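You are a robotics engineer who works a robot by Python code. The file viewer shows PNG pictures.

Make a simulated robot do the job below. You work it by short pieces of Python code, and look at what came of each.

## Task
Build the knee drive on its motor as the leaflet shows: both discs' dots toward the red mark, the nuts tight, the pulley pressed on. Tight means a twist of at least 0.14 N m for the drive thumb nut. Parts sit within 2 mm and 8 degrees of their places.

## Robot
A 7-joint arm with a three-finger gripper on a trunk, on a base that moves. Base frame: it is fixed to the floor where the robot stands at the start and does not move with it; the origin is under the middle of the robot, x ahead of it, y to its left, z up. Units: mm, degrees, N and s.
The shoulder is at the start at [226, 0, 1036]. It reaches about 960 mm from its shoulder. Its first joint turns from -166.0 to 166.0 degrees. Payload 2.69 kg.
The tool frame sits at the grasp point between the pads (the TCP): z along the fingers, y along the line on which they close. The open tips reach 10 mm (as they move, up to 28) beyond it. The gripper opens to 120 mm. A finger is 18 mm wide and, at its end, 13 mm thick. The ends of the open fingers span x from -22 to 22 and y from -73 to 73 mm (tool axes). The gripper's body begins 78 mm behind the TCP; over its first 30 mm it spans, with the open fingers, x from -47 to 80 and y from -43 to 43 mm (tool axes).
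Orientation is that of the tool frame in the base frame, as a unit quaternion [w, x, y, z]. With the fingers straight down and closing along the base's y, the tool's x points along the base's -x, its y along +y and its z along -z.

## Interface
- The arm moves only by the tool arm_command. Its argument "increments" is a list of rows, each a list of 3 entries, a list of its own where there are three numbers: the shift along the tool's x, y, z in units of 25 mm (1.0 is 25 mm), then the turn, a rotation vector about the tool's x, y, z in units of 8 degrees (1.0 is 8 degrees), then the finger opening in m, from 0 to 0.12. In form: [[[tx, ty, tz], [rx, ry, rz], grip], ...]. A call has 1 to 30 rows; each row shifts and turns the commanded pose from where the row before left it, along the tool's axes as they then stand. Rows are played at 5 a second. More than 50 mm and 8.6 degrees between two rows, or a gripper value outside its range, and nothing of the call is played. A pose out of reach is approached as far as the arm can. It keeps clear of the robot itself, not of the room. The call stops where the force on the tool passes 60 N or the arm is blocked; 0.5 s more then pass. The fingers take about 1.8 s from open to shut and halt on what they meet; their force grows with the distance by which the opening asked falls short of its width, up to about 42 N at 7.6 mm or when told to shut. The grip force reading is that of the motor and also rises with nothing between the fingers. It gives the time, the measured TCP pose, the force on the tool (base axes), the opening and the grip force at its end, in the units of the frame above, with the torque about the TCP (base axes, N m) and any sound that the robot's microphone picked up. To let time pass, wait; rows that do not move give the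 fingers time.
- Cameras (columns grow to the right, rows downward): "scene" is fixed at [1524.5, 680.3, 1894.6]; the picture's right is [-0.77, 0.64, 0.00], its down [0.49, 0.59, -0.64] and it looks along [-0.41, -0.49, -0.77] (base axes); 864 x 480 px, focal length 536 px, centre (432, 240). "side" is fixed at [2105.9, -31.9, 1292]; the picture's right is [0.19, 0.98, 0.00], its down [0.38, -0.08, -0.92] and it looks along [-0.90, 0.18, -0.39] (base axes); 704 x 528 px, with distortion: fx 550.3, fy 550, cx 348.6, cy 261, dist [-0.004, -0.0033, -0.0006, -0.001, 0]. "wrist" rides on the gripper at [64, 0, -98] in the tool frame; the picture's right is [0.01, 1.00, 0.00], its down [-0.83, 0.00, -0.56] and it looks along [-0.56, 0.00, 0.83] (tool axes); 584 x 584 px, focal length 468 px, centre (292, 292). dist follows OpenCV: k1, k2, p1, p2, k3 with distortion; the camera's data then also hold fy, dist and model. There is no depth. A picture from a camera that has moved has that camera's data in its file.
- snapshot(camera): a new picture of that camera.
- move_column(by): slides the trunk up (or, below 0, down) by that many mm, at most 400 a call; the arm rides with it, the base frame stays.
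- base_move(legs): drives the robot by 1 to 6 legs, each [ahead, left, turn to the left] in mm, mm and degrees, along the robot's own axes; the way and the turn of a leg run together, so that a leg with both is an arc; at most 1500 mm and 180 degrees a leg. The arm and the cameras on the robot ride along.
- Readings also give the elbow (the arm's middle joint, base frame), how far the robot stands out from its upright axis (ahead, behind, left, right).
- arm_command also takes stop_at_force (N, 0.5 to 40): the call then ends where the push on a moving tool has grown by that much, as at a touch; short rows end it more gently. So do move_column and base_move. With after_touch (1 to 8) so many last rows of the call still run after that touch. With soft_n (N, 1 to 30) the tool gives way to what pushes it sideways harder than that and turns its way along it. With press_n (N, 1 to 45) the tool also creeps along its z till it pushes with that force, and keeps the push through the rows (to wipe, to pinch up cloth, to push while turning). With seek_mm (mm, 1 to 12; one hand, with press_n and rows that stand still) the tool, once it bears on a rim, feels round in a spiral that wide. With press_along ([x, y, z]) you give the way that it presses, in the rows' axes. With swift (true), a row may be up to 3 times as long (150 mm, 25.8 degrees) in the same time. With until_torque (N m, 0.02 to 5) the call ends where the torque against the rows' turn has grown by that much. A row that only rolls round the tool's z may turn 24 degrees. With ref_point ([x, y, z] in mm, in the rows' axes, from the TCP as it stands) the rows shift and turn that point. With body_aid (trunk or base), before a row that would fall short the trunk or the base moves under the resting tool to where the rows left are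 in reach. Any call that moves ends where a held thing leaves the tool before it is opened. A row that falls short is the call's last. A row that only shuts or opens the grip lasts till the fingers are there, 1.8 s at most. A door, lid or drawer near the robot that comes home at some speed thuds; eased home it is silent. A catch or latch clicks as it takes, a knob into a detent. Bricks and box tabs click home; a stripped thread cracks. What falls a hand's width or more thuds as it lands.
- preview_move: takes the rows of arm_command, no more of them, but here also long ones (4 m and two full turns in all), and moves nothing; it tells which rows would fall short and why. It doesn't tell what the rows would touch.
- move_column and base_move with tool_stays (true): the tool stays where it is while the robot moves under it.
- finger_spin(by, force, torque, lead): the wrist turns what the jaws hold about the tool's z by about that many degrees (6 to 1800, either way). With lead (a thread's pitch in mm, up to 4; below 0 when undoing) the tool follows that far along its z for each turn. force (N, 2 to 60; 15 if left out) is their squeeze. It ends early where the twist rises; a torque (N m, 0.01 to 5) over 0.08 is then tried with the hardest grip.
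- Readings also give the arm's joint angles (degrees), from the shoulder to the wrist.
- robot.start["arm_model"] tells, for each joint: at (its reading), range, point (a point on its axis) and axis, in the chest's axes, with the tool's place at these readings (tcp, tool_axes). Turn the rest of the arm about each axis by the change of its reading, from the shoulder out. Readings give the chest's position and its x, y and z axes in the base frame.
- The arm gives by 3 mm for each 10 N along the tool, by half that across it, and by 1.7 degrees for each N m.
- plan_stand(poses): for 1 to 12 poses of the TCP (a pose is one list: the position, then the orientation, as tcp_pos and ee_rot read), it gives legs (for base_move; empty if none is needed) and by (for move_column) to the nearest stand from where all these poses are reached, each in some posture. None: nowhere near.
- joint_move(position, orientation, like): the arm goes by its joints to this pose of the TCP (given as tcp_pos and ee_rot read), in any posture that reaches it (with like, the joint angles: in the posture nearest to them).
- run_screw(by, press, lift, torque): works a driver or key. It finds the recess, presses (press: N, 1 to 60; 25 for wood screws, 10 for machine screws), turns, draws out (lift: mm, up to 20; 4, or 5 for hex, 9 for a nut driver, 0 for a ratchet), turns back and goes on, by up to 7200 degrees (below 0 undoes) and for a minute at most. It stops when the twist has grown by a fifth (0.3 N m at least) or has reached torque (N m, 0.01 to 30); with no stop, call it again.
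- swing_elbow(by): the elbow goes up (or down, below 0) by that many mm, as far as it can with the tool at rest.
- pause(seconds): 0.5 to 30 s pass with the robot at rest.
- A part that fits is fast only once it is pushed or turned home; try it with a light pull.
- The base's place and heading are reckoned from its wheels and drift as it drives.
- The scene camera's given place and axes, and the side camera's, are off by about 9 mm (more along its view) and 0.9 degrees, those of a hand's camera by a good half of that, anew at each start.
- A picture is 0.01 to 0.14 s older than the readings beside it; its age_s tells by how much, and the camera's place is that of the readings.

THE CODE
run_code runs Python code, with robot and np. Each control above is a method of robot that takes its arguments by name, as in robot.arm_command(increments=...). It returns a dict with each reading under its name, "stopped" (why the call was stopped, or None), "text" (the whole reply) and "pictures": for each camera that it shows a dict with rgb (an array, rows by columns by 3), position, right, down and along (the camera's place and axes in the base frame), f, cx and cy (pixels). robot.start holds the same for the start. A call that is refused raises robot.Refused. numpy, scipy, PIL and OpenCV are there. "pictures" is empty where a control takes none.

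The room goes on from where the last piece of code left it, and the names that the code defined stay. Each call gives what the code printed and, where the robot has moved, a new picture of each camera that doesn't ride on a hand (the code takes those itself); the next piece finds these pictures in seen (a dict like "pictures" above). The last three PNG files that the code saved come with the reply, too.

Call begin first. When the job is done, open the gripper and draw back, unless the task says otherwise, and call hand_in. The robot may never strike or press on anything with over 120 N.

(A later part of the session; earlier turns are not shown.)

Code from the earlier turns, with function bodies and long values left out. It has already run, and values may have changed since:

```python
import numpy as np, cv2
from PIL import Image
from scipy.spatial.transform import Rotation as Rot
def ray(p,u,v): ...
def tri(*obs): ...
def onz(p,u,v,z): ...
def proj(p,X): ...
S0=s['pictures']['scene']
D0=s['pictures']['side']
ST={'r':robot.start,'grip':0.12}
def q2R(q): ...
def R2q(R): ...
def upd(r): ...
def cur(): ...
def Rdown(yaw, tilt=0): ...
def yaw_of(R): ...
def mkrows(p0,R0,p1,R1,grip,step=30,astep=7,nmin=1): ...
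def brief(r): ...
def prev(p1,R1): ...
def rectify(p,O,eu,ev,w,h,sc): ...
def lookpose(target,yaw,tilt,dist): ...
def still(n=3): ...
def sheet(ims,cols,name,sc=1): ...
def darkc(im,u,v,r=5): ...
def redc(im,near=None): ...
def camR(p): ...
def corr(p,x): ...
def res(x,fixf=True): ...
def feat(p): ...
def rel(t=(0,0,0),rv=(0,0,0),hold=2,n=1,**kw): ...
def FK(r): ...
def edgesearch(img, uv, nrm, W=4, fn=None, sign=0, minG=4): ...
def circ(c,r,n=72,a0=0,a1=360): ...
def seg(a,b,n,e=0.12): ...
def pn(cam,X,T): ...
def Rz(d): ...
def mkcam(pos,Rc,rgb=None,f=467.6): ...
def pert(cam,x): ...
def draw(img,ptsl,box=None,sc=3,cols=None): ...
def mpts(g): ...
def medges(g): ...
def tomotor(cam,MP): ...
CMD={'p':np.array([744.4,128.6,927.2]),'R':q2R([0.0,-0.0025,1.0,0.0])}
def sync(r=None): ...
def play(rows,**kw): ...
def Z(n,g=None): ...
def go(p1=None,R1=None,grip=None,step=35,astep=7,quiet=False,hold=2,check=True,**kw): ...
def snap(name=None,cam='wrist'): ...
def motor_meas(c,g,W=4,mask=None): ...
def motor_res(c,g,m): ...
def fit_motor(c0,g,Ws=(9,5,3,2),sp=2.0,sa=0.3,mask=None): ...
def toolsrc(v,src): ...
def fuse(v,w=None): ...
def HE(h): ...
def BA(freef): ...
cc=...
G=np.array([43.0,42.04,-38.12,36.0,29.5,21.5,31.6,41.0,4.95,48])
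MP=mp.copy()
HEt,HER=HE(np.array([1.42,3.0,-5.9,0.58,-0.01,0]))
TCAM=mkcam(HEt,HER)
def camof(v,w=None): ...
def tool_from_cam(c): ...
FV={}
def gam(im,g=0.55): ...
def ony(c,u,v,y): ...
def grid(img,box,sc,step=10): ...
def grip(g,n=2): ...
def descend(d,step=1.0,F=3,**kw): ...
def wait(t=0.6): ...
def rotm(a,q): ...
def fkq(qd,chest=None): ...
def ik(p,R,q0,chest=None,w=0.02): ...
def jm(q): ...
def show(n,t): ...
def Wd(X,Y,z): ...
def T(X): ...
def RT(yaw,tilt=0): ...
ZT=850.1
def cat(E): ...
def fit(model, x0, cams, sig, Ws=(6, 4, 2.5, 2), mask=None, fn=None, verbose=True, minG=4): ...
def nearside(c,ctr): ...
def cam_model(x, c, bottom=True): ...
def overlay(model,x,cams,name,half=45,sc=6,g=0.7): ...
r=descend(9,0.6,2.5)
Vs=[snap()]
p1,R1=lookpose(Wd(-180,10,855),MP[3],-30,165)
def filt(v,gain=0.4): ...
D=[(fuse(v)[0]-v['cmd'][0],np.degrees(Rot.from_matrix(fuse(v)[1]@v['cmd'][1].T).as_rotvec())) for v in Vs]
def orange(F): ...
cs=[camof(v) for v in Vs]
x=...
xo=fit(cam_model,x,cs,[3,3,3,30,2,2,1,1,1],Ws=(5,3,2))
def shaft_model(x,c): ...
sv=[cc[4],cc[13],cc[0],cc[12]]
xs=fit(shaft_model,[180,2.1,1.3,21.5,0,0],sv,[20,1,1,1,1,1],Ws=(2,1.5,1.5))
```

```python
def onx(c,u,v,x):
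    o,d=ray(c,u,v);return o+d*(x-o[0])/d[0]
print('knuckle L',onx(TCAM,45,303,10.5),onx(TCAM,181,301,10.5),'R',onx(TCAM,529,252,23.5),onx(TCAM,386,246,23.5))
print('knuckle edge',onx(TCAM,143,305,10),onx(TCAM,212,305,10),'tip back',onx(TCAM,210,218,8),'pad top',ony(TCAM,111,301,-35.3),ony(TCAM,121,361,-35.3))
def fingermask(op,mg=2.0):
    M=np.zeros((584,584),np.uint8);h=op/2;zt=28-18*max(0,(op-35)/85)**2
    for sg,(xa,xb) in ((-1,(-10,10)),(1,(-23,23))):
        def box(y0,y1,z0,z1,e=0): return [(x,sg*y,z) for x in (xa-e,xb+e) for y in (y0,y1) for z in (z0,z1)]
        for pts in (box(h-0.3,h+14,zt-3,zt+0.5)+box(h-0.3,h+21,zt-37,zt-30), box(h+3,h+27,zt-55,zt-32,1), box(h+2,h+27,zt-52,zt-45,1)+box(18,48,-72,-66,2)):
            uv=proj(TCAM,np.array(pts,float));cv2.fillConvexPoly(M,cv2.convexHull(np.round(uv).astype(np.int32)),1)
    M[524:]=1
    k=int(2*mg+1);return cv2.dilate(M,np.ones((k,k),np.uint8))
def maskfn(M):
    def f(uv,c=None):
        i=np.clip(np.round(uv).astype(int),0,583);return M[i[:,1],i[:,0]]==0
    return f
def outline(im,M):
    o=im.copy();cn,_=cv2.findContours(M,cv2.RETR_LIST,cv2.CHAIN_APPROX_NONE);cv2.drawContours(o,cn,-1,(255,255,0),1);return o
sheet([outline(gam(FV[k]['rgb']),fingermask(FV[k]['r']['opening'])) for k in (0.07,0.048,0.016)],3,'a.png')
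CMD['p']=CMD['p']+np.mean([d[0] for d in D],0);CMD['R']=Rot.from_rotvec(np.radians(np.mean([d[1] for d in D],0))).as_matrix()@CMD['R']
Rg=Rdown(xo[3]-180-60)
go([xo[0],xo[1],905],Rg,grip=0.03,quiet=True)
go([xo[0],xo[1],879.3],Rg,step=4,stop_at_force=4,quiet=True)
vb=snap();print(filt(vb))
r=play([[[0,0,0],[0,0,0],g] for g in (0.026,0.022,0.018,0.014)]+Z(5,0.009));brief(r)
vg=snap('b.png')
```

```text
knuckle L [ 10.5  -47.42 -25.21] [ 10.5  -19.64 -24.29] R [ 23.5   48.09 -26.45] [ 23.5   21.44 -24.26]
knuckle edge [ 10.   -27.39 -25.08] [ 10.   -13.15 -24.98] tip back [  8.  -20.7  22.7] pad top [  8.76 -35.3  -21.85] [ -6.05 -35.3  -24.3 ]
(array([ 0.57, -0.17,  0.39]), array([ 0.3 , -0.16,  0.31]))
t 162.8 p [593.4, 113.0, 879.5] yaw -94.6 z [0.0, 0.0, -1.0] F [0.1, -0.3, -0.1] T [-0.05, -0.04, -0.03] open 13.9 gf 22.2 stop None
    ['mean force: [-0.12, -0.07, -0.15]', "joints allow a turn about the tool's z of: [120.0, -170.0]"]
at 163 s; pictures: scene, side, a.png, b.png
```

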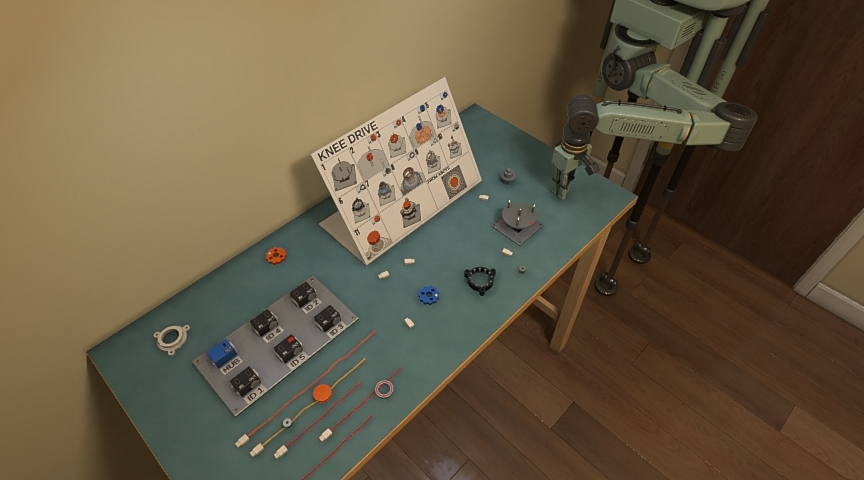

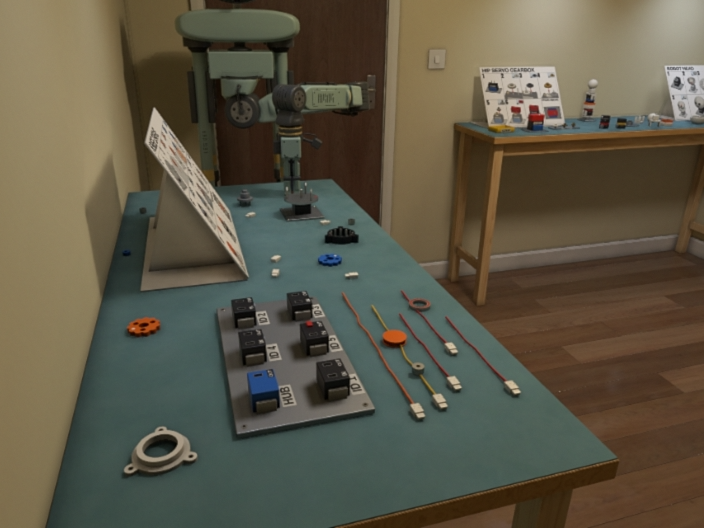

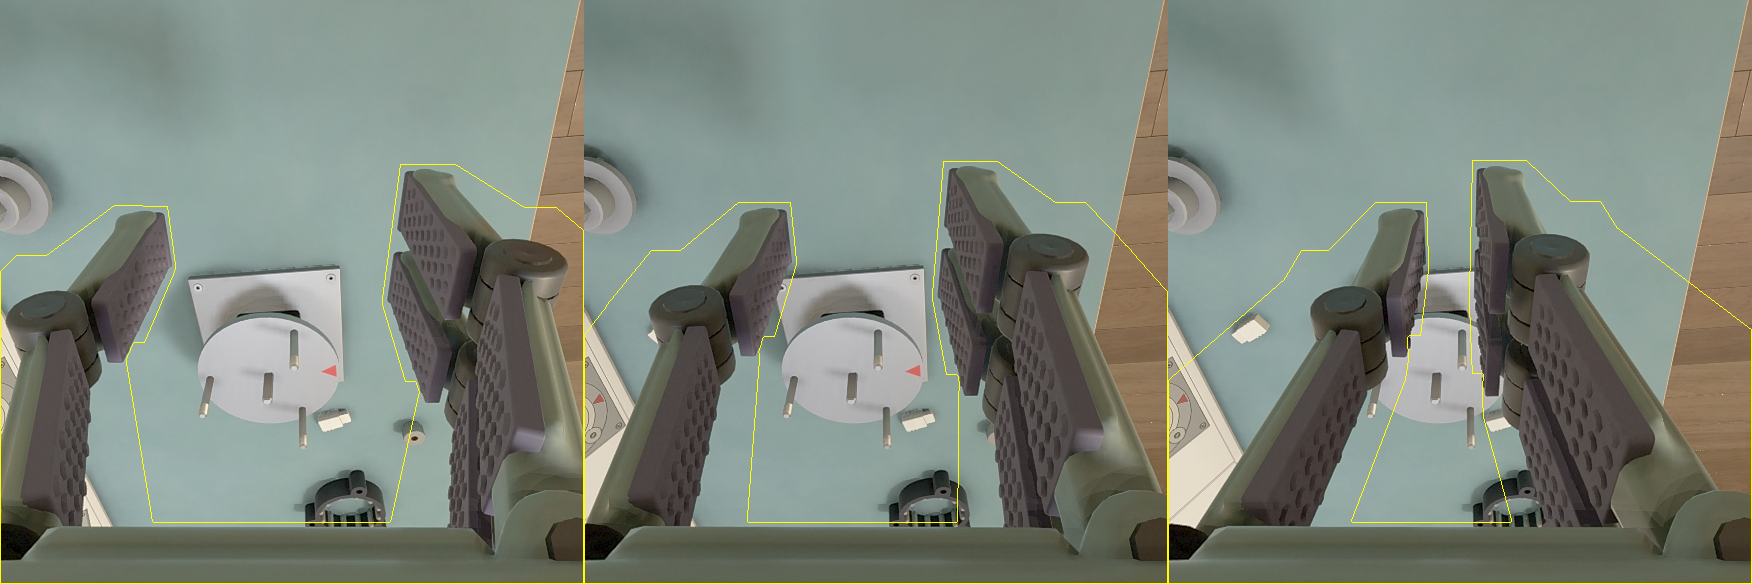

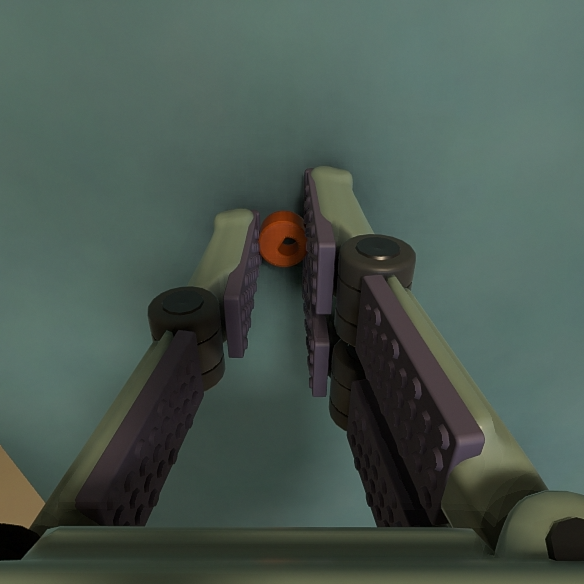

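```python
FL=np.diag([-1.,1,-1])   # tool <-> hand axes (hand: z up, x away from the camera)
def hcam(v): return mkcam(FL@HEt,FL@HER,v['rgb'])
def fingermask(op,mg=1.0):
    M=np.zeros((584,584),np.uint8);h=op/2;zt=28-18*max(0,(op-35)/85)**2
    for sg,(xa,xb) in ((-1,(-9.5,9.5)),(1,(-22.5,22.5))):
        def box(y0,y1,z0,z1,e=0): return [(x,sg*y,z) for x in (xa-e,xb+e) for y in (y0,y1) for z in (z0,z1)]
        for pts in (box(h-0.2,h+14,zt-3,zt)+box(h-0.2,h+19,zt-53,zt-45), box(h+4,h+21,zt-61,zt-45,1), box(h+4,h+20,zt-60,zt-55,1)+box(22,44,-76,-70,1)):
            uv=proj(TCAM,np.array(pts,float));cv2.fillConvexPoly(M,cv2.convexHull(np.round(uv).astype(np.int32)),1)
    M[524:]=1
    k=int(2*mg+1);return cv2.dilate(M,np.ones((k,k),np.uint8))
def partmask(M,ptsH,mg=3):
    M=M.copy();uv=proj(mkcam(FL@HEt,FL@HER),ptsH);m=np.zeros_like(M);cv2.fillConvexPoly(m,cv2.convexHull(np.round(uv).astype(np.int32)),1)
    return M|cv2.dilate(m,np.ones((2*mg+1,2*mg+1),np.uint8))
def cyl(c,r,h): return np.vstack([circ(c,r,24)[0],circ(np.array(c)-[0,0,h],r,24)[0]])
CAMP=[7.66,7.45,1.6,3.2,2.25]
def cam_in_hand(v,x0,zs=0,verbose=True):
    return fit(cam_model,list(x0[:4])+CAMP,[hcam(v)],[2,2,zs,20,0,0,0,0,0],Ws=(4,3,2),mask=maskfn(fingermask(v['r']['opening'])),verbose=verbose)
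def hand_in_motor(v,M=None,Ws=(9,5,3,2),sp=2.0):
    c,x,m,q=fit_motor(tomotor(camof(v),MP),G,Ws=Ws,sp=sp,sa=0.1,mask=None if M is None else maskfn(M))
    p,R=tool_from_cam(c);v['c']=c;v['m']=m
    return p,R@FL,x,q
xh=cam_in_hand(vg,[0,0.7,-21.6,240]);xh2=cam_in_hand(vg,xh,3)
go(CMD['p']+[0,0,90],quiet=True,step=15)
go(Wd(0,0,MP[2]+21.6+29.5+12),RT(-60),quiet=True)
v=snap();print(filt(v))
xh=cam_in_hand(v,xh)
M=partmask(fingermask(v['r']['opening'],2),cyl(xh[:3],8,8))
p,R,x,q=hand_in_motor(v,M);print(p,R[:,2],x,q)
def hole_of(xh): a=np.radians(xh[3]);return xh[:3]-1.6*np.array([np.cos(a),np.sin(a),0])-[0,0,8]
print('hole',p+R@hole_of(xh),'flat',xh[3]+np.degrees(np.arctan2(R[1,0],R[0,0])))
Image.fromarray(draw(gam(v['rgb'],.7),[proj(v['c'],medges(G)[0])[v['m']['ok']],proj(hcam(v),cam_model(xh,hcam(v))[0]),proj(v['c'],np.array(list(mpts(G).values())))],(60,20,520,420),3)).save('a.png')
```

```text
fit [ -0.11   0.75 -21.6  238.45   7.66   7.45   1.6    3.2    2.25] inl 54 / 54 of 75 med 0.14 px
fit [ -0.48   0.78 -20.84 238.72   7.66   7.45   1.6    3.2    2.25] inl 54 / 54 of 75 med 0.17 px
(array([-0.46,  0.01, -0.32]), array([ 0.06,  0.06, -0.29]))
fit [  0.     0.82 -21.6  241.61   7.66   7.45   1.6    3.2    2.25] inl 50 / 50 of 75 med 0.22 px
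[-0.37  0.46 63.11] [ 0. -0.  1.] [ 0.06  0.44  0.3  -0.02 -0.01  0.01] (69, 71, 'C')
hole [ 1.92  0.93 33.5 ] flat 181.33324277189206
at 166 s; pictures: scene, side, a.png
```

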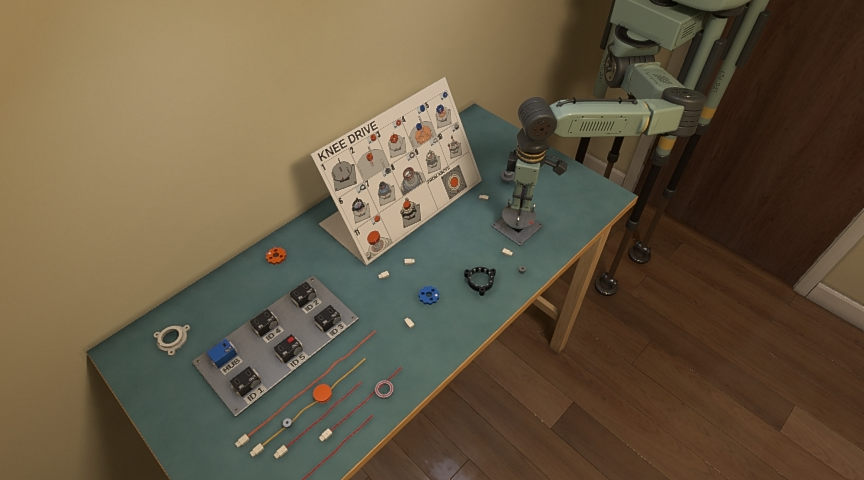

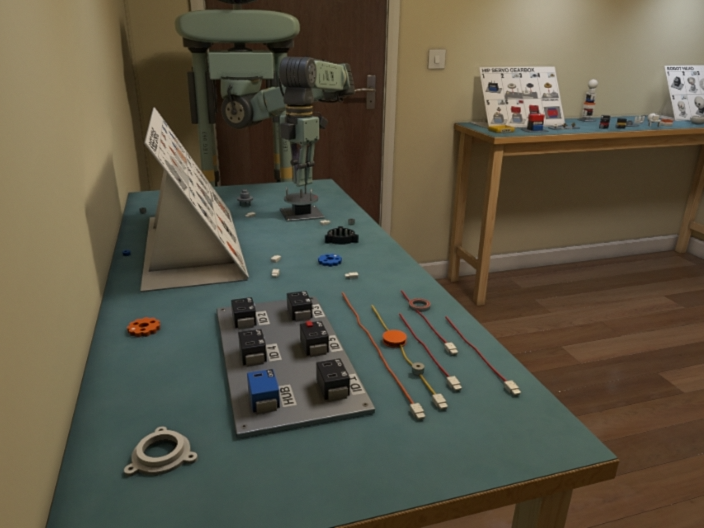

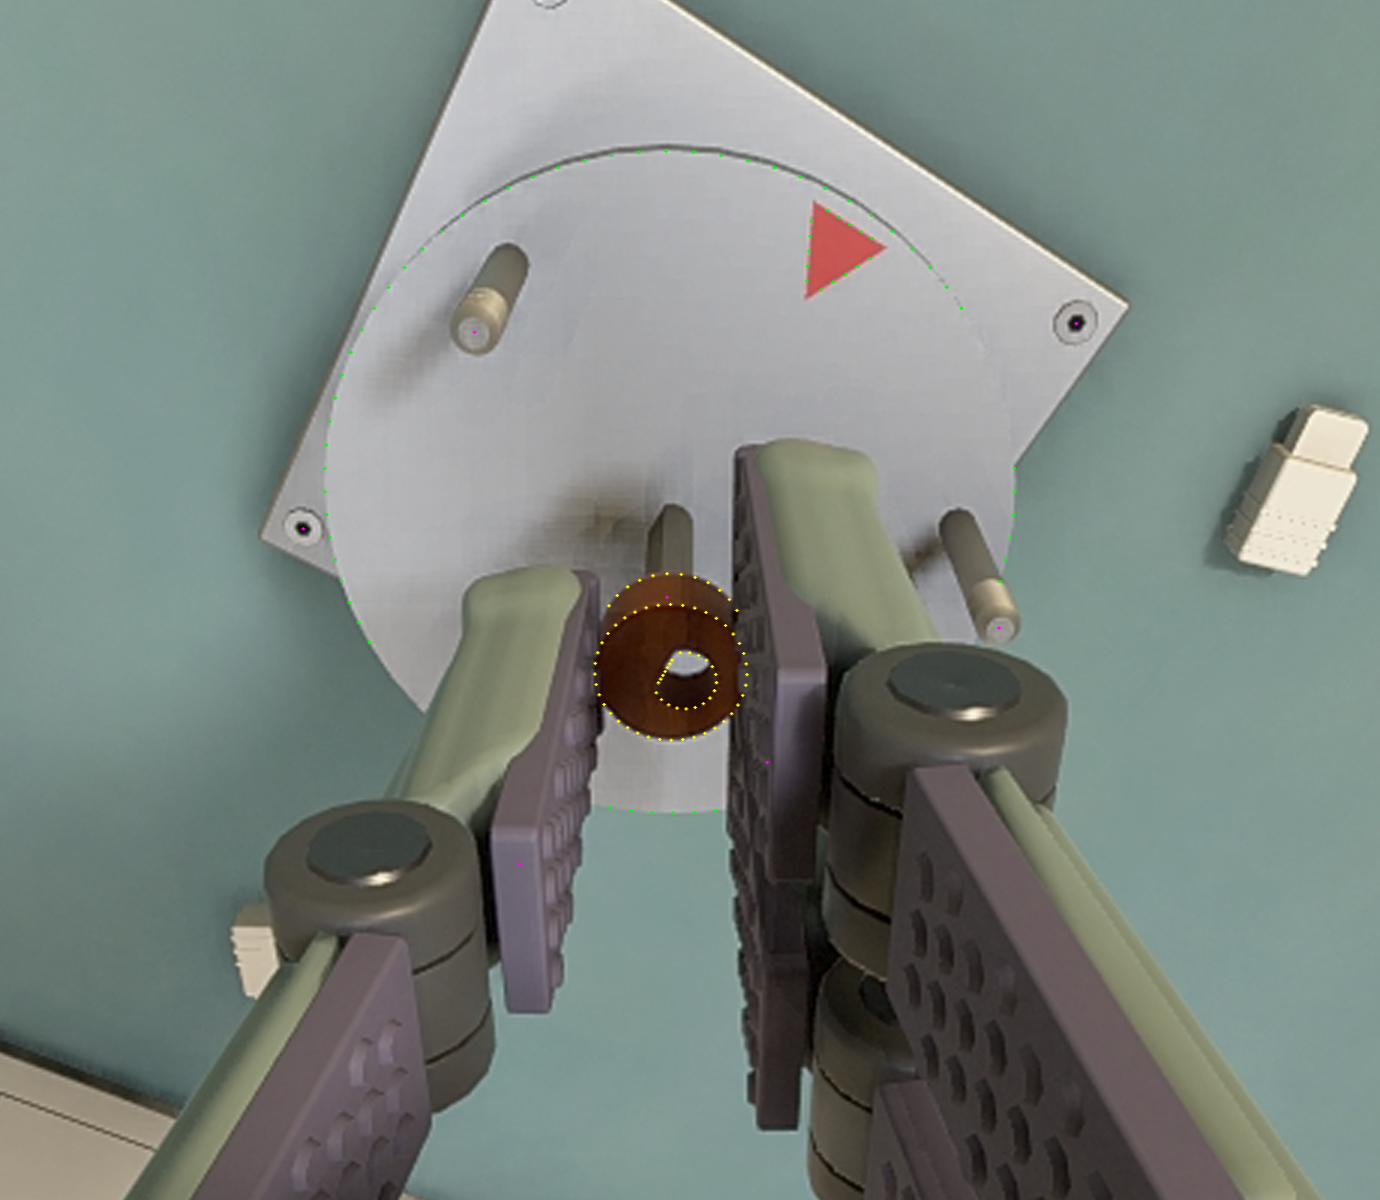

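```python
def yawH(R): return np.degrees(np.arctan2(R[1,0],R[0,0]))
def wrap(a,m=360): return (a+m/2)%m-m/2
def servo(ptH,target,psi,M,tol=0.25,n=5,tolA=0.5,RH=np.eye(3),meas=None):
    # bring the hand point ptH to target (motor frame) with the hand at yaw psi
    meas=meas or hand_in_motor
    for it in range(n+1):
        v=snap();p,R,x,q=meas(v,M);e=p+R@ptH-np.array(target);Rd=Rz(psi)@RH
        er=np.degrees(Rot.from_matrix(R@Rd.T).as_rotvec())
        print(it,'err',e,'ang',er,q,'F',ST['r']['force'])
        if (np.hypot(e[0],e[1])<tol and abs(e[2])<0.8 and np.abs(er).max()<tolA) or it==n: break
        pd=np.array(target)-Rd@ptH;Rm=Rz(MP[3])
        dR=Rm@Rd@R.T@Rm.T if np.abs(er).max()>tolA*0.6 else np.eye(3)
        dp=Rm@(pd-p) if np.abs(er).max()>tolA*0.6 else Rm@(-e)
        if np.linalg.norm(dp)<1.5:
            go(CMD['p']+dp+[0,0,3],dR@CMD['R'],quiet=True,hold=0,check=False);r=go(CMD['p']-[0,0,3],quiet=True,step=1.5,check=False,stop_at_force=4)
        else: r=go(CMD['p']+dp,dR@CMD['R'],quiet=True,step=4,check=False,stop_at_force=4)
        if r['stopped']: brief(r);break
    return v,p,R
xh=np.array([-0.05,0.78,-21.6,239]+CAMP)
v,p,R=servo(hole_of(xh),[0,0,24],180-xh[3],M)
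r=descend(8,0.5,4);brief(r)
v=snap('a.png');p,R,x,q=hand_in_motor(v,M);print(p+R@hole_of(xh),q)
```

```text
0 err [1.86 0.88 9.51] ang [ 0.05  0.04 -1.28] (69, 71, 'C') F [0.1, -0.5, 0.0]
1 err [-0.62 -0.15 -0.18] ang [0.05 0.06 0.05] (70, 71, 'BC') F [-0.3, -0.1, 0.6]
2 err [-0.21 -0.28  0.81] ang [0.06 0.09 0.04] (67, 69, 'C') F [0.0, -0.2, -0.4]
3 err [ 0.47  0.36 -0.65] ang [0.05 0.03 0.05] (67, 69, 'C') F [-0.8, 0.0, -0.3]
4 err [-0.25 -0.33 -0.28] ang [0.07 0.06 0.03] (68, 69, 'C') F [0.2, -0.3, 0.4]
5 err [ 0.51  0.5  -0.19] ang [0.06 0.08 0.08] (67, 70, 'BC') F [0.0, 0.4, -0.1]
t 177.2 p [769.9, 118.0, 939.6] yaw -53.7 z [-0.002, 0.001, -1.0] F [0.3, -0.4, -0.3] T [0.04, 0.02, 0.02] open 13.9 gf 21.4 stop None
    ["joints allow a turn about the tool's z of: [150.0, -200.0]"]
[ 0.13  0.3  16.92] (69, 70, 'BC')
at 177 s; pictures: scene, side, a.png
```

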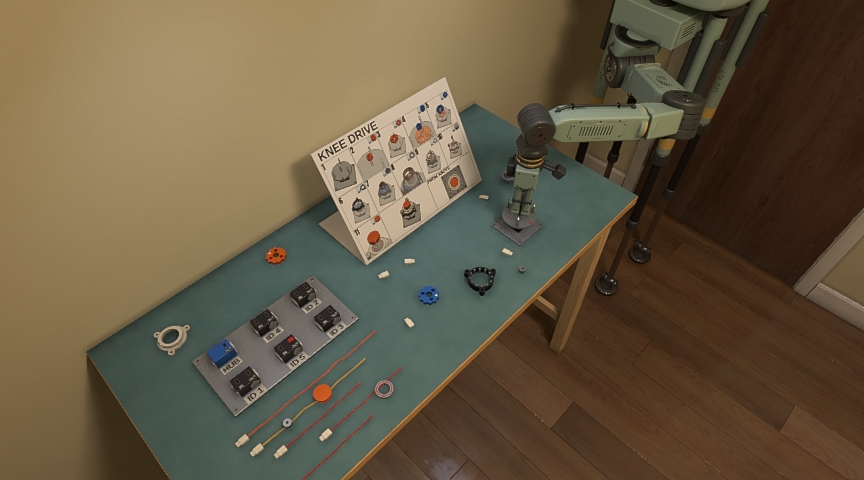

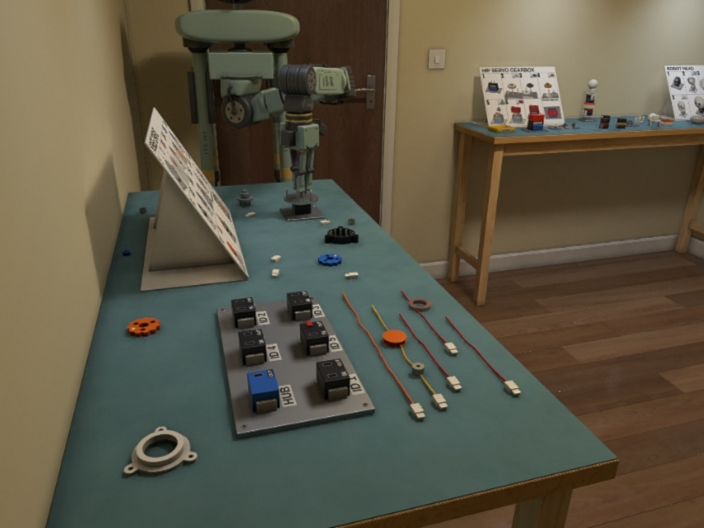

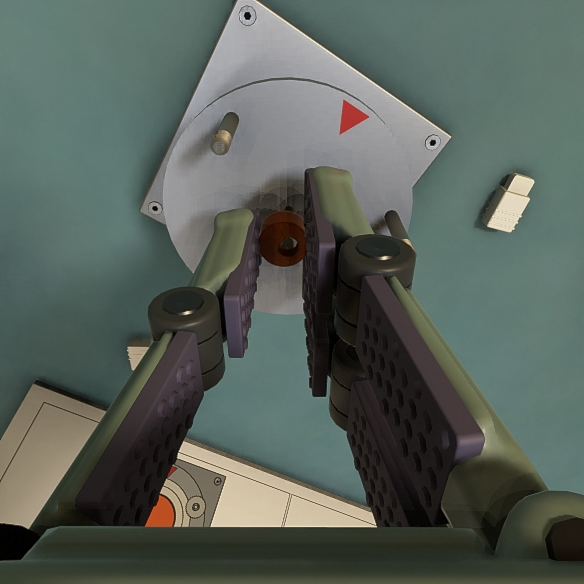

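```python
r=descend(20,0.7,8);brief(r)
v=snap();p,R,x,q=hand_in_motor(v,M);print(p+R@hole_of(xh),q)
if (p+R@hole_of(xh))[2]<0.8:
    grip(0.022);go(CMD['p']+[0,0,40],step=8,quiet=True,stop_at_force=5);grip(0.07)
    v=snap('a.png');p,R,x,q=hand_in_motor(v,fingermask(70,2));print(p,q)
    xx=fit(cam_model,[-1.6,0,8,180]+CAMP,[v['c']],[1,1,1,10,0,0,0,0,0],Ws=(3,2))
    overlay(cam_model,xx,[v['c']],'b.png',45,6)
```

```text
t 183.8 p [769.1, 117.4, 923.4] yaw -53.7 z [-0.002, 0.001, -1.0] F [0.6, 0.8, 0.4] T [-0.03, -0.02, 0.01] open 13.9 gf 22.1 stop stopped in row 29: the force on the tool changed by as much as was asked; the commanded pose now lies on the row's line, as far along as the tool got
    ["joints allow a turn about the tool's z of: [150.0, -200.0]", "stopped in row 29: the force on the tool changed by as much as was asked; the commanded pose now lies on the row's line, as far along as the tool got"]
[-0.03 -0.09  0.27] (68, 69, 'BC')
[-2.3  -0.04 69.67] (87, 88, 'AC')
fit [ -1.54   0.01   8.33 191.37   7.66   7.45   1.6    3.2    2.25] inl 62 / 73 of 75 med 0.17 px
at 188 s; pictures: scene, side, a.png, b.png
```

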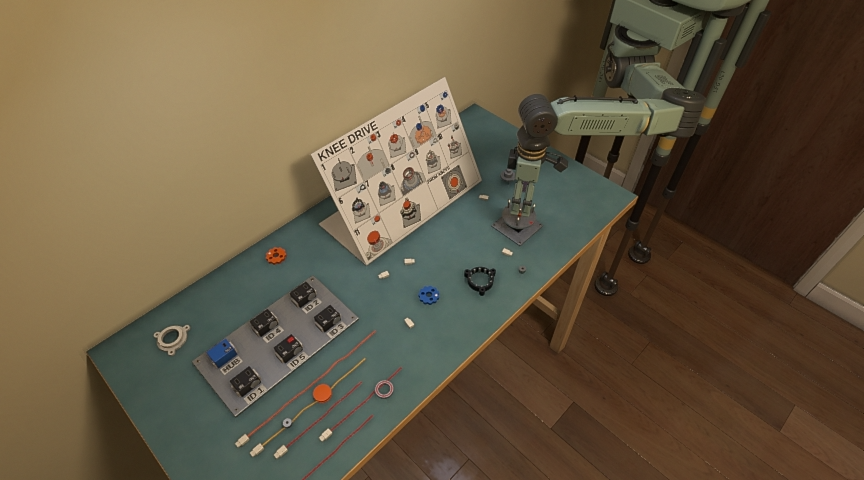

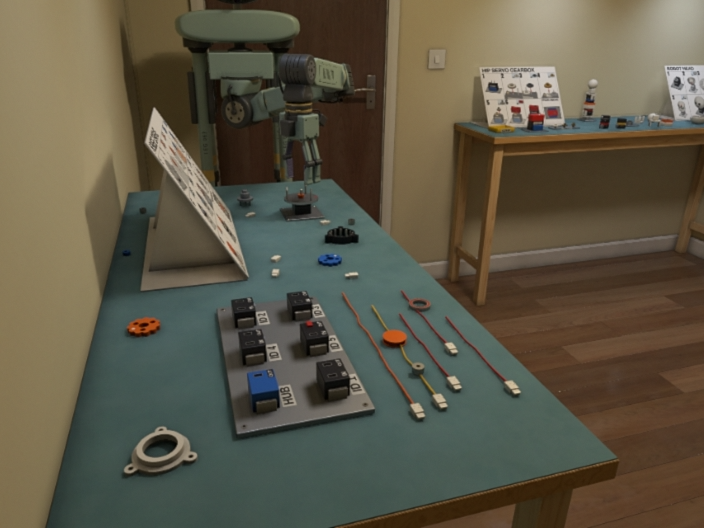

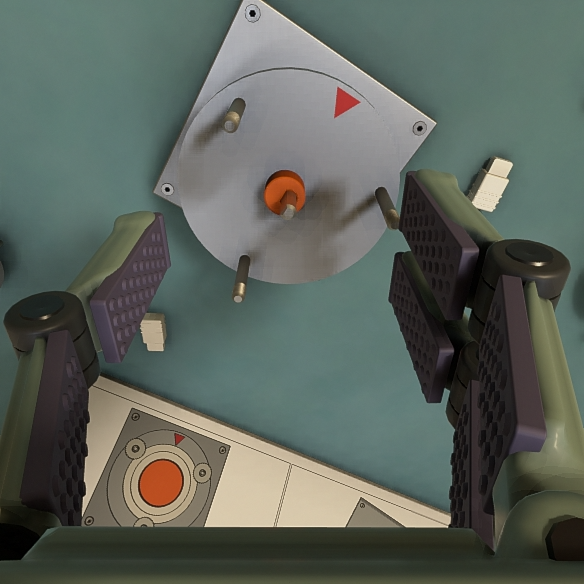

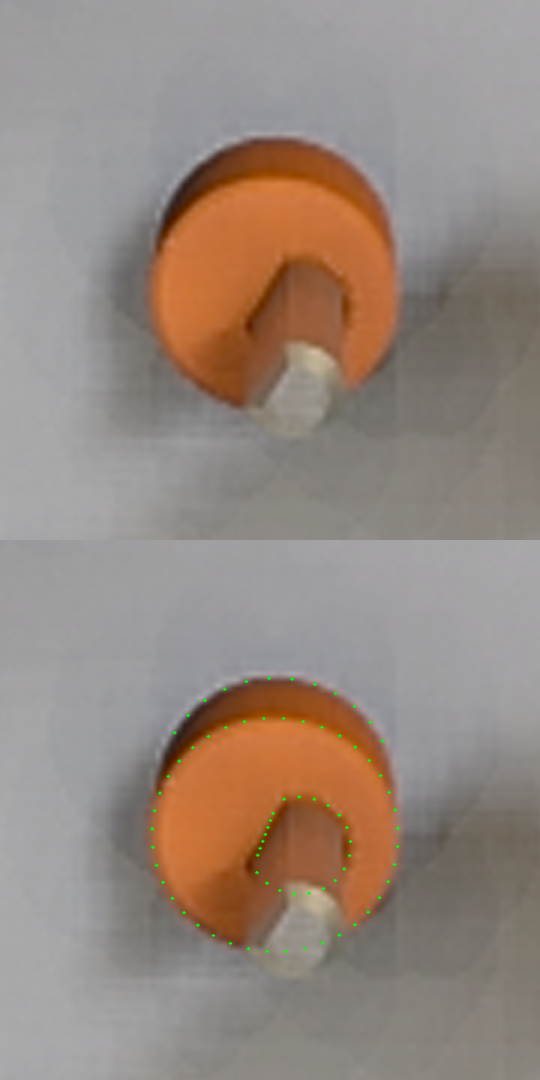

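```python
for n,uv in [('bench leg front',(481,304)),('bench leg back',(452,282)),('bench far leg',(681,253)),('wall foot',(430,279)),('wall foot2',(660,255))]:
    print(n,T(onz(D0,*uv,0)))
for n,uv in [('wheel1',(606,288)),('wheel2',(640,256)),('door foot',(794,291)),('door foot2',(668,213)),('table leg',(556,351))]:
    print(n,onz(S0,*uv,15),T(onz(S0,*uv,15)))
print('robot',T([1.5,-1.3,0]))
print('far corner',T(onz(D0,618,460,850)))
go(Wd(-100,100,1080),RT(-30),quiet=True)
r=go([600,300,1150],Rdown(60,15),grip=0.12);print(r['joint angles'],r['stands out'])
snap('a.png')
r=go([560,150,1150],Rdown(60,-40));print(r['joint angles'],r['stands out'])
snap('b.png')
```

```text
bench leg front [-871.18 1068.22    0.  ]
bench leg back [-1149.84  1044.12     0.  ]
bench far leg [-1133.1  2594.2     0. ]
wall foot [-1219.88   944.26     0.  ]
wall foot2 [-1143.4   2443.97     0.  ]
wheel1 [119.83 145.29  15.  ] [-646.69   85.33   15.  ]
wheel2 [-135.64  131.58   15.  ] [-902.34   94.94   15.  ]
door foot [-482.01  663.42   15.  ] [-1198.84   656.11    15.  ]
door foot2 [-455.82   56.99   15.  ] [-1227.99    49.81    15.  ]
table leg [508.18 211.    15.  ] [-253.97  115.39   15.  ]
robot [-777.88  -49.88    0.  ]
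far corner [944.08 148.   850.  ]
t 193.2 p [599.5, 301.5, 1148.0] yaw 60.6 z [0.126, 0.221, -0.967] F [0.3, 1.3, -0.9] T [0.02, 0.02, 0.05] open 119.3 gf 0.0 stop None
    ['mean force: [-0.05, 0.23, 0.14]', "joints allow a turn about the tool's z of: [240.0, -10.0]"]
[-87.5, 112.0, 57.1, 93.6, -101.5, -115.1, -73.0] [669.0, 306.0, 395.0, 306.0]
Traceback (most recent call last):
  File "code33", line 11, in <module>
    r=go([560,150,1150],Rdown(60,-40));print(r['joint angles'],r['stands out'])
  File "code12", line 25, in go
    if 'every row' not in rr['text']: raise RuntimeError(rr['text'])
                                      ^^^^^^^^^^^^^^^^^^^^^^^^^^^^^^
RuntimeError: would fall short: row 1, 2, 3, 4, 5, 6, 7 (row 1: the arm would meet the robot's body; short by 18.0 mm and 6.0 degrees; no clear posture reaches the last pose from here; it does with the base 71.0 mm ahead and 71.0 to the left; it does with the tool turned by [-6.0, -10.0, 10.0] degrees about the base axes; with body_aid the robot looks for a place from which the rows are in reach)
at 193 s; pictures: scene, side, a.png
```

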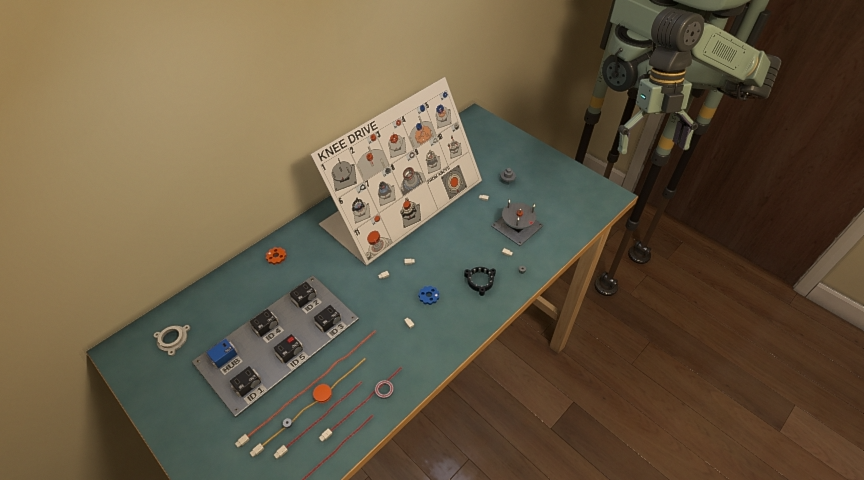

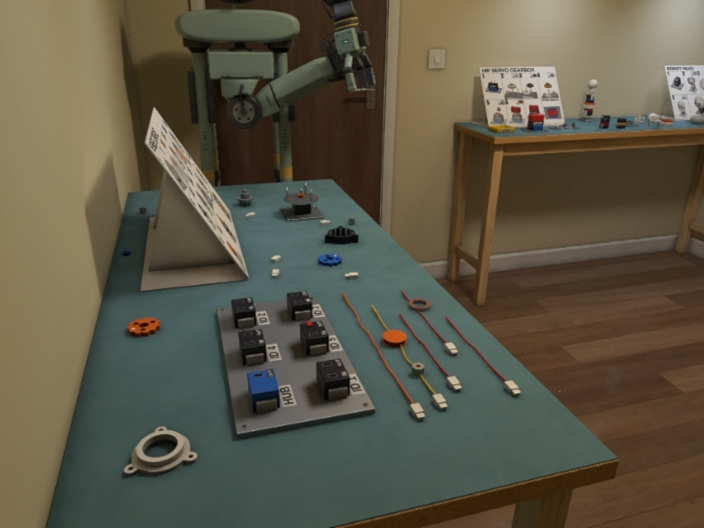

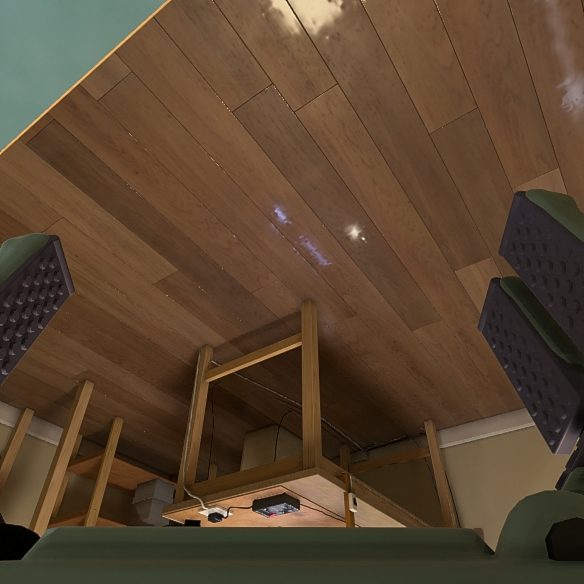

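```python
v=snap();c=camof(v)
for uv in [(310,303),(207,347),(430,421),(88,381),(118,419),(27,410)]: print(T(onz(c,*uv,0)))
r=go([650,150,1150],Rdown(0,15));print(r['joint angles'],r['stands out'],r['elbow'])
```

```text
[ 544.84 1345.29    0.  ]
[1095.62 1339.46    0.  ]
[ 538.5  2586.82    0.  ]
[1785.34 1223.      0.  ]
[1983.1  1578.76    0.  ]
[2313.32 1227.79    0.  ]
t 195.6 p [650.1, 151.5, 1149.2] yaw 0.1 z [0.26, -0.002, -0.966] F [0.4, 0.7, -0.1] T [0.02, 0.02, 0.02] open 119.3 gf 0.1 stop None
    ['mean force: [0.58, -0.45, -0.07]', "joints allow a turn about the tool's z of: [200.0, -20.0]"]
[-76.9, 111.3, 53.7, 99.1, -111.4, -106.9, -33.7] [674.0, 306.0, 384.0, 306.0] [327.7, 311.8, 1184.6]
at 196 s; pictures: scene, side
```

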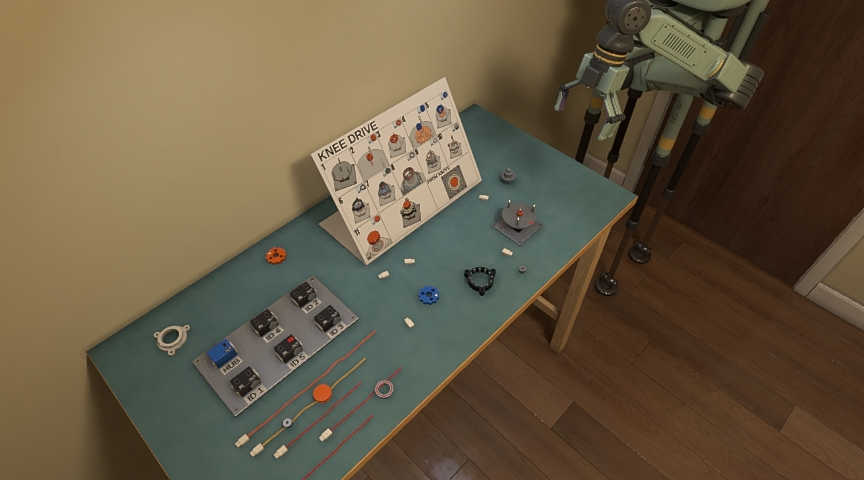

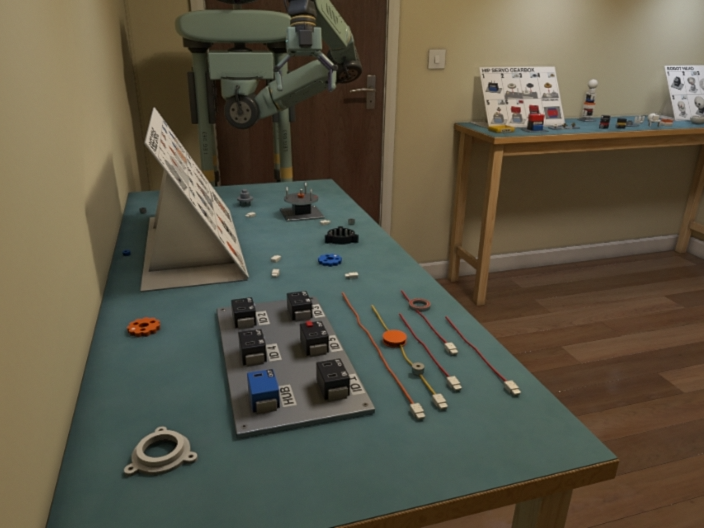

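```python
def basepose():
    x,y,h=ST['r']['robot x, y, heading'];return T([x,y,0])[:2],h-MP[3]
def drive(*wps):
    # waypoints (X,Y,heading) in the table frame; straight legs and turns on the spot kept apart
    P,h=basepose();legs=[]
    for X,Y,H in wps:
        d=Rz(h).T@np.array([X-P[0],Y-P[1],0])
        if np.linalg.norm(d)>3: legs.append([float(d[0]),float(d[1]),0.])
        if abs(wrap(H-h))>0.5: legs.append([0.,0.,float(wrap(H-h))])
        P=np.array([X,Y]);h=H
    print(np.round(legs,0).tolist())
    r=upd(robot.base_move(legs=legs));sync(r);brief(r);print('base',basepose());return r
r=drive((-740,560,-5.22),(-300,640,-5.22))
if not r['stopped']: r=drive((520,640,-90))
```

```text
[[-18.0, 611.0, 0.0], [431.0, 120.0, 0.0]]
t 203.2 p [1056.2, 888.2, 1148.3] yaw -0.0 z [0.26, -0.004, -0.966] F [-0.2, -0.1, -0.5] T [-0.03, -0.03, -0.01] open 119.3 gf 0.0 stop None
base (array([-306.9 ,  652.04]), np.float64(-5.324964059286142))
[[824.0, 65.0, 0.0], [0.0, 0.0, -85.0]]
t 211.4 p [1440.2, 162.5, 1148.4] yaw -85.7 z [0.014, -0.259, -0.966] F [0.3, -0.1, 0.0] T [-0.01, 0.0, -0.03] open 119.3 gf 0.1 stop None
base (array([528.28, 636.72]), np.float64(-90.92496405928614))
at 211 s; pictures: scene, side
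```

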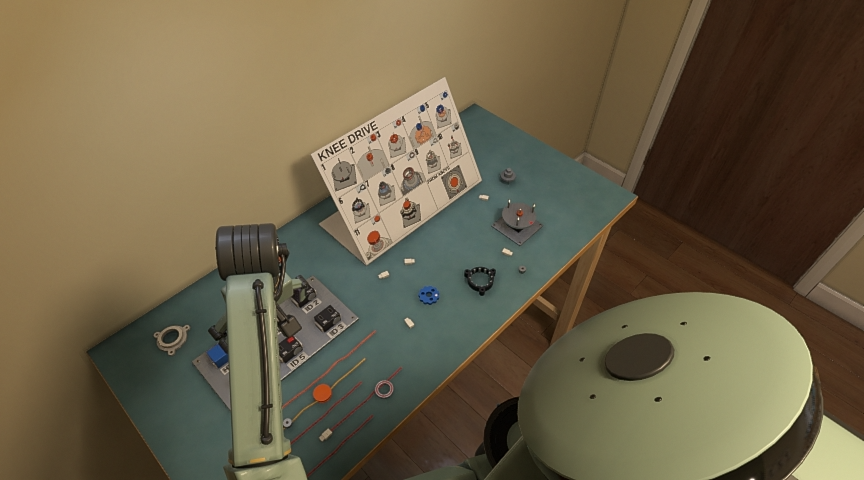

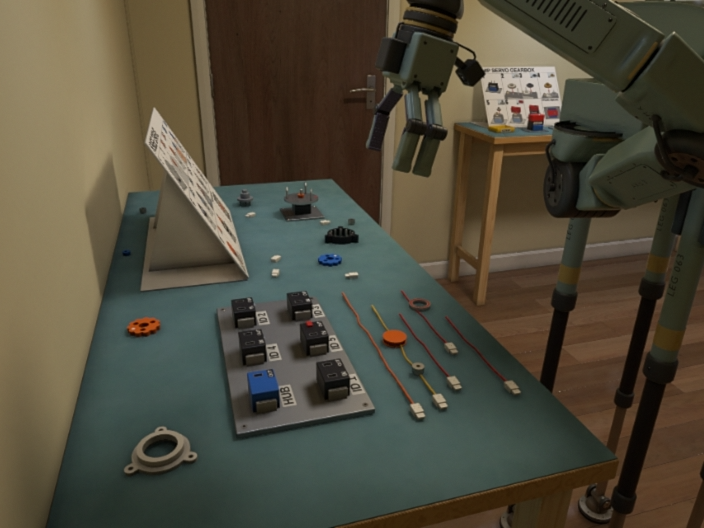

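```python
SV=[]
for yw,gp in ((-90,0.03),(-175,0.03),(-175,0.06)):
    r=go(Wd(760,-40,1000),RT(yw),grip=gp,hold=6,quiet=True);print(r['joint angles'],r['elbow'])
    SV.append(snap(cam='side'))
    if yw==-90: vv=snap('b.png')
o=[]
for v in SV:
    p,R=v['tcp'];u,w=proj(v,p);b=(int(u-80),int(w-260),int(u-80)+170,int(w-260)+300);o.append(grid(gam(v['rgb']),b,4,10));print(u,w,(p-v['position'])@v['along'])
Image.fromarray(np.hstack(o)).save('a.png')
```

```text
[-78.1, 106.7, 75.6, 93.8, -107.8, -102.6, -20.5] [1593.0, 492.3, 1147.1]
[-77.9, 106.2, 75.0, 93.5, -107.5, -103.4, 64.0] [1595.3, 490.3, 1142.7]
[-77.9, 106.2, 75.0, 93.4, -107.5, -103.4, 64.0] [1595.3, 490.3, 1142.7]
402.4377965767622 288.69876064679585 665.18487
402.431448659028 288.8475984193386 665.2633099999999
402.4346224307662 288.7731839206244 665.2240899999999
at 220 s; pictures: scene, side, b.png
```

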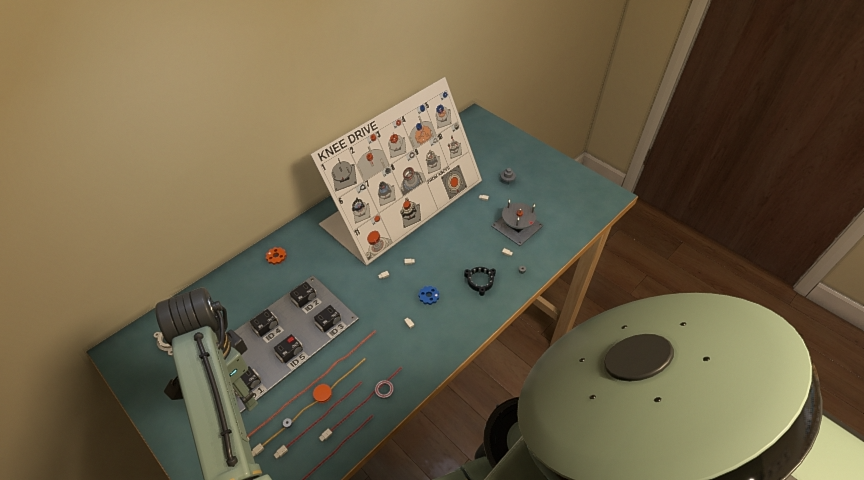

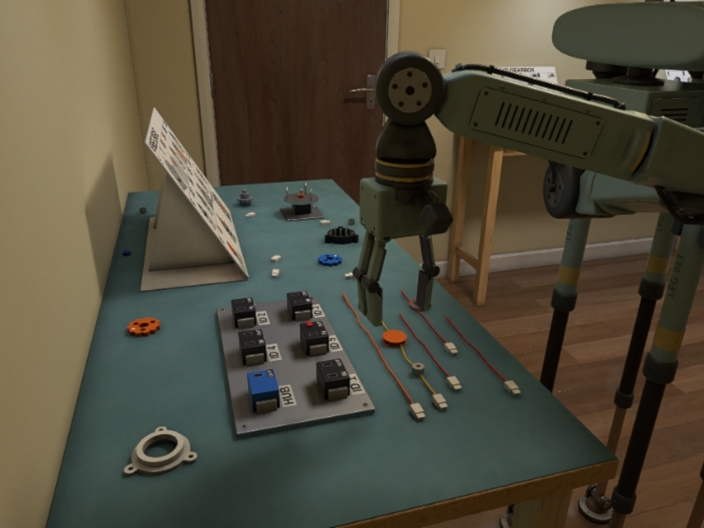

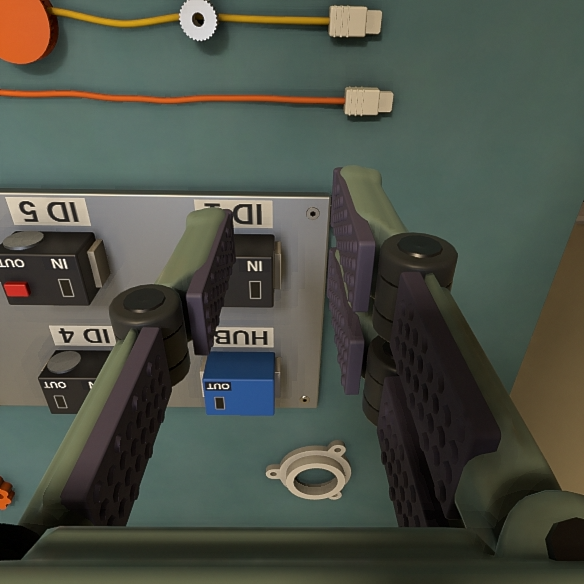

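```python
Image.fromarray(np.hstack(o[:2])).save('a.png');Image.fromarray(o[2]).save('b.png')
c=camof(vv)
print('cap',T(onz(c,316,477,862)),'nut2',T(onz(c,198,19,862)),'pulley',T(onz(c,8,22,862)))
print('table end',T(onz(c,584,208,850)),T(onz(c,512,392,850)))
print('plate',T(onz(c,330,193,855)),T(onz(c,318,408,855)),T(onz(c,0,192,855)))
```

```text
cap [ 784.44 -321.1   862.  ] nut2 [721.55  12.66 862.  ] pulley [635.89  11.46 862.  ]
table end [935.27 -83.82 850.  ] [ 932.04 -234.14  850.  ]
plate [785.36 -72.43 855.  ] [ 784.1  -245.54  855.  ] [600.38 -71.62 855.  ]
at 220 s; pictures: a.png, b.png
```

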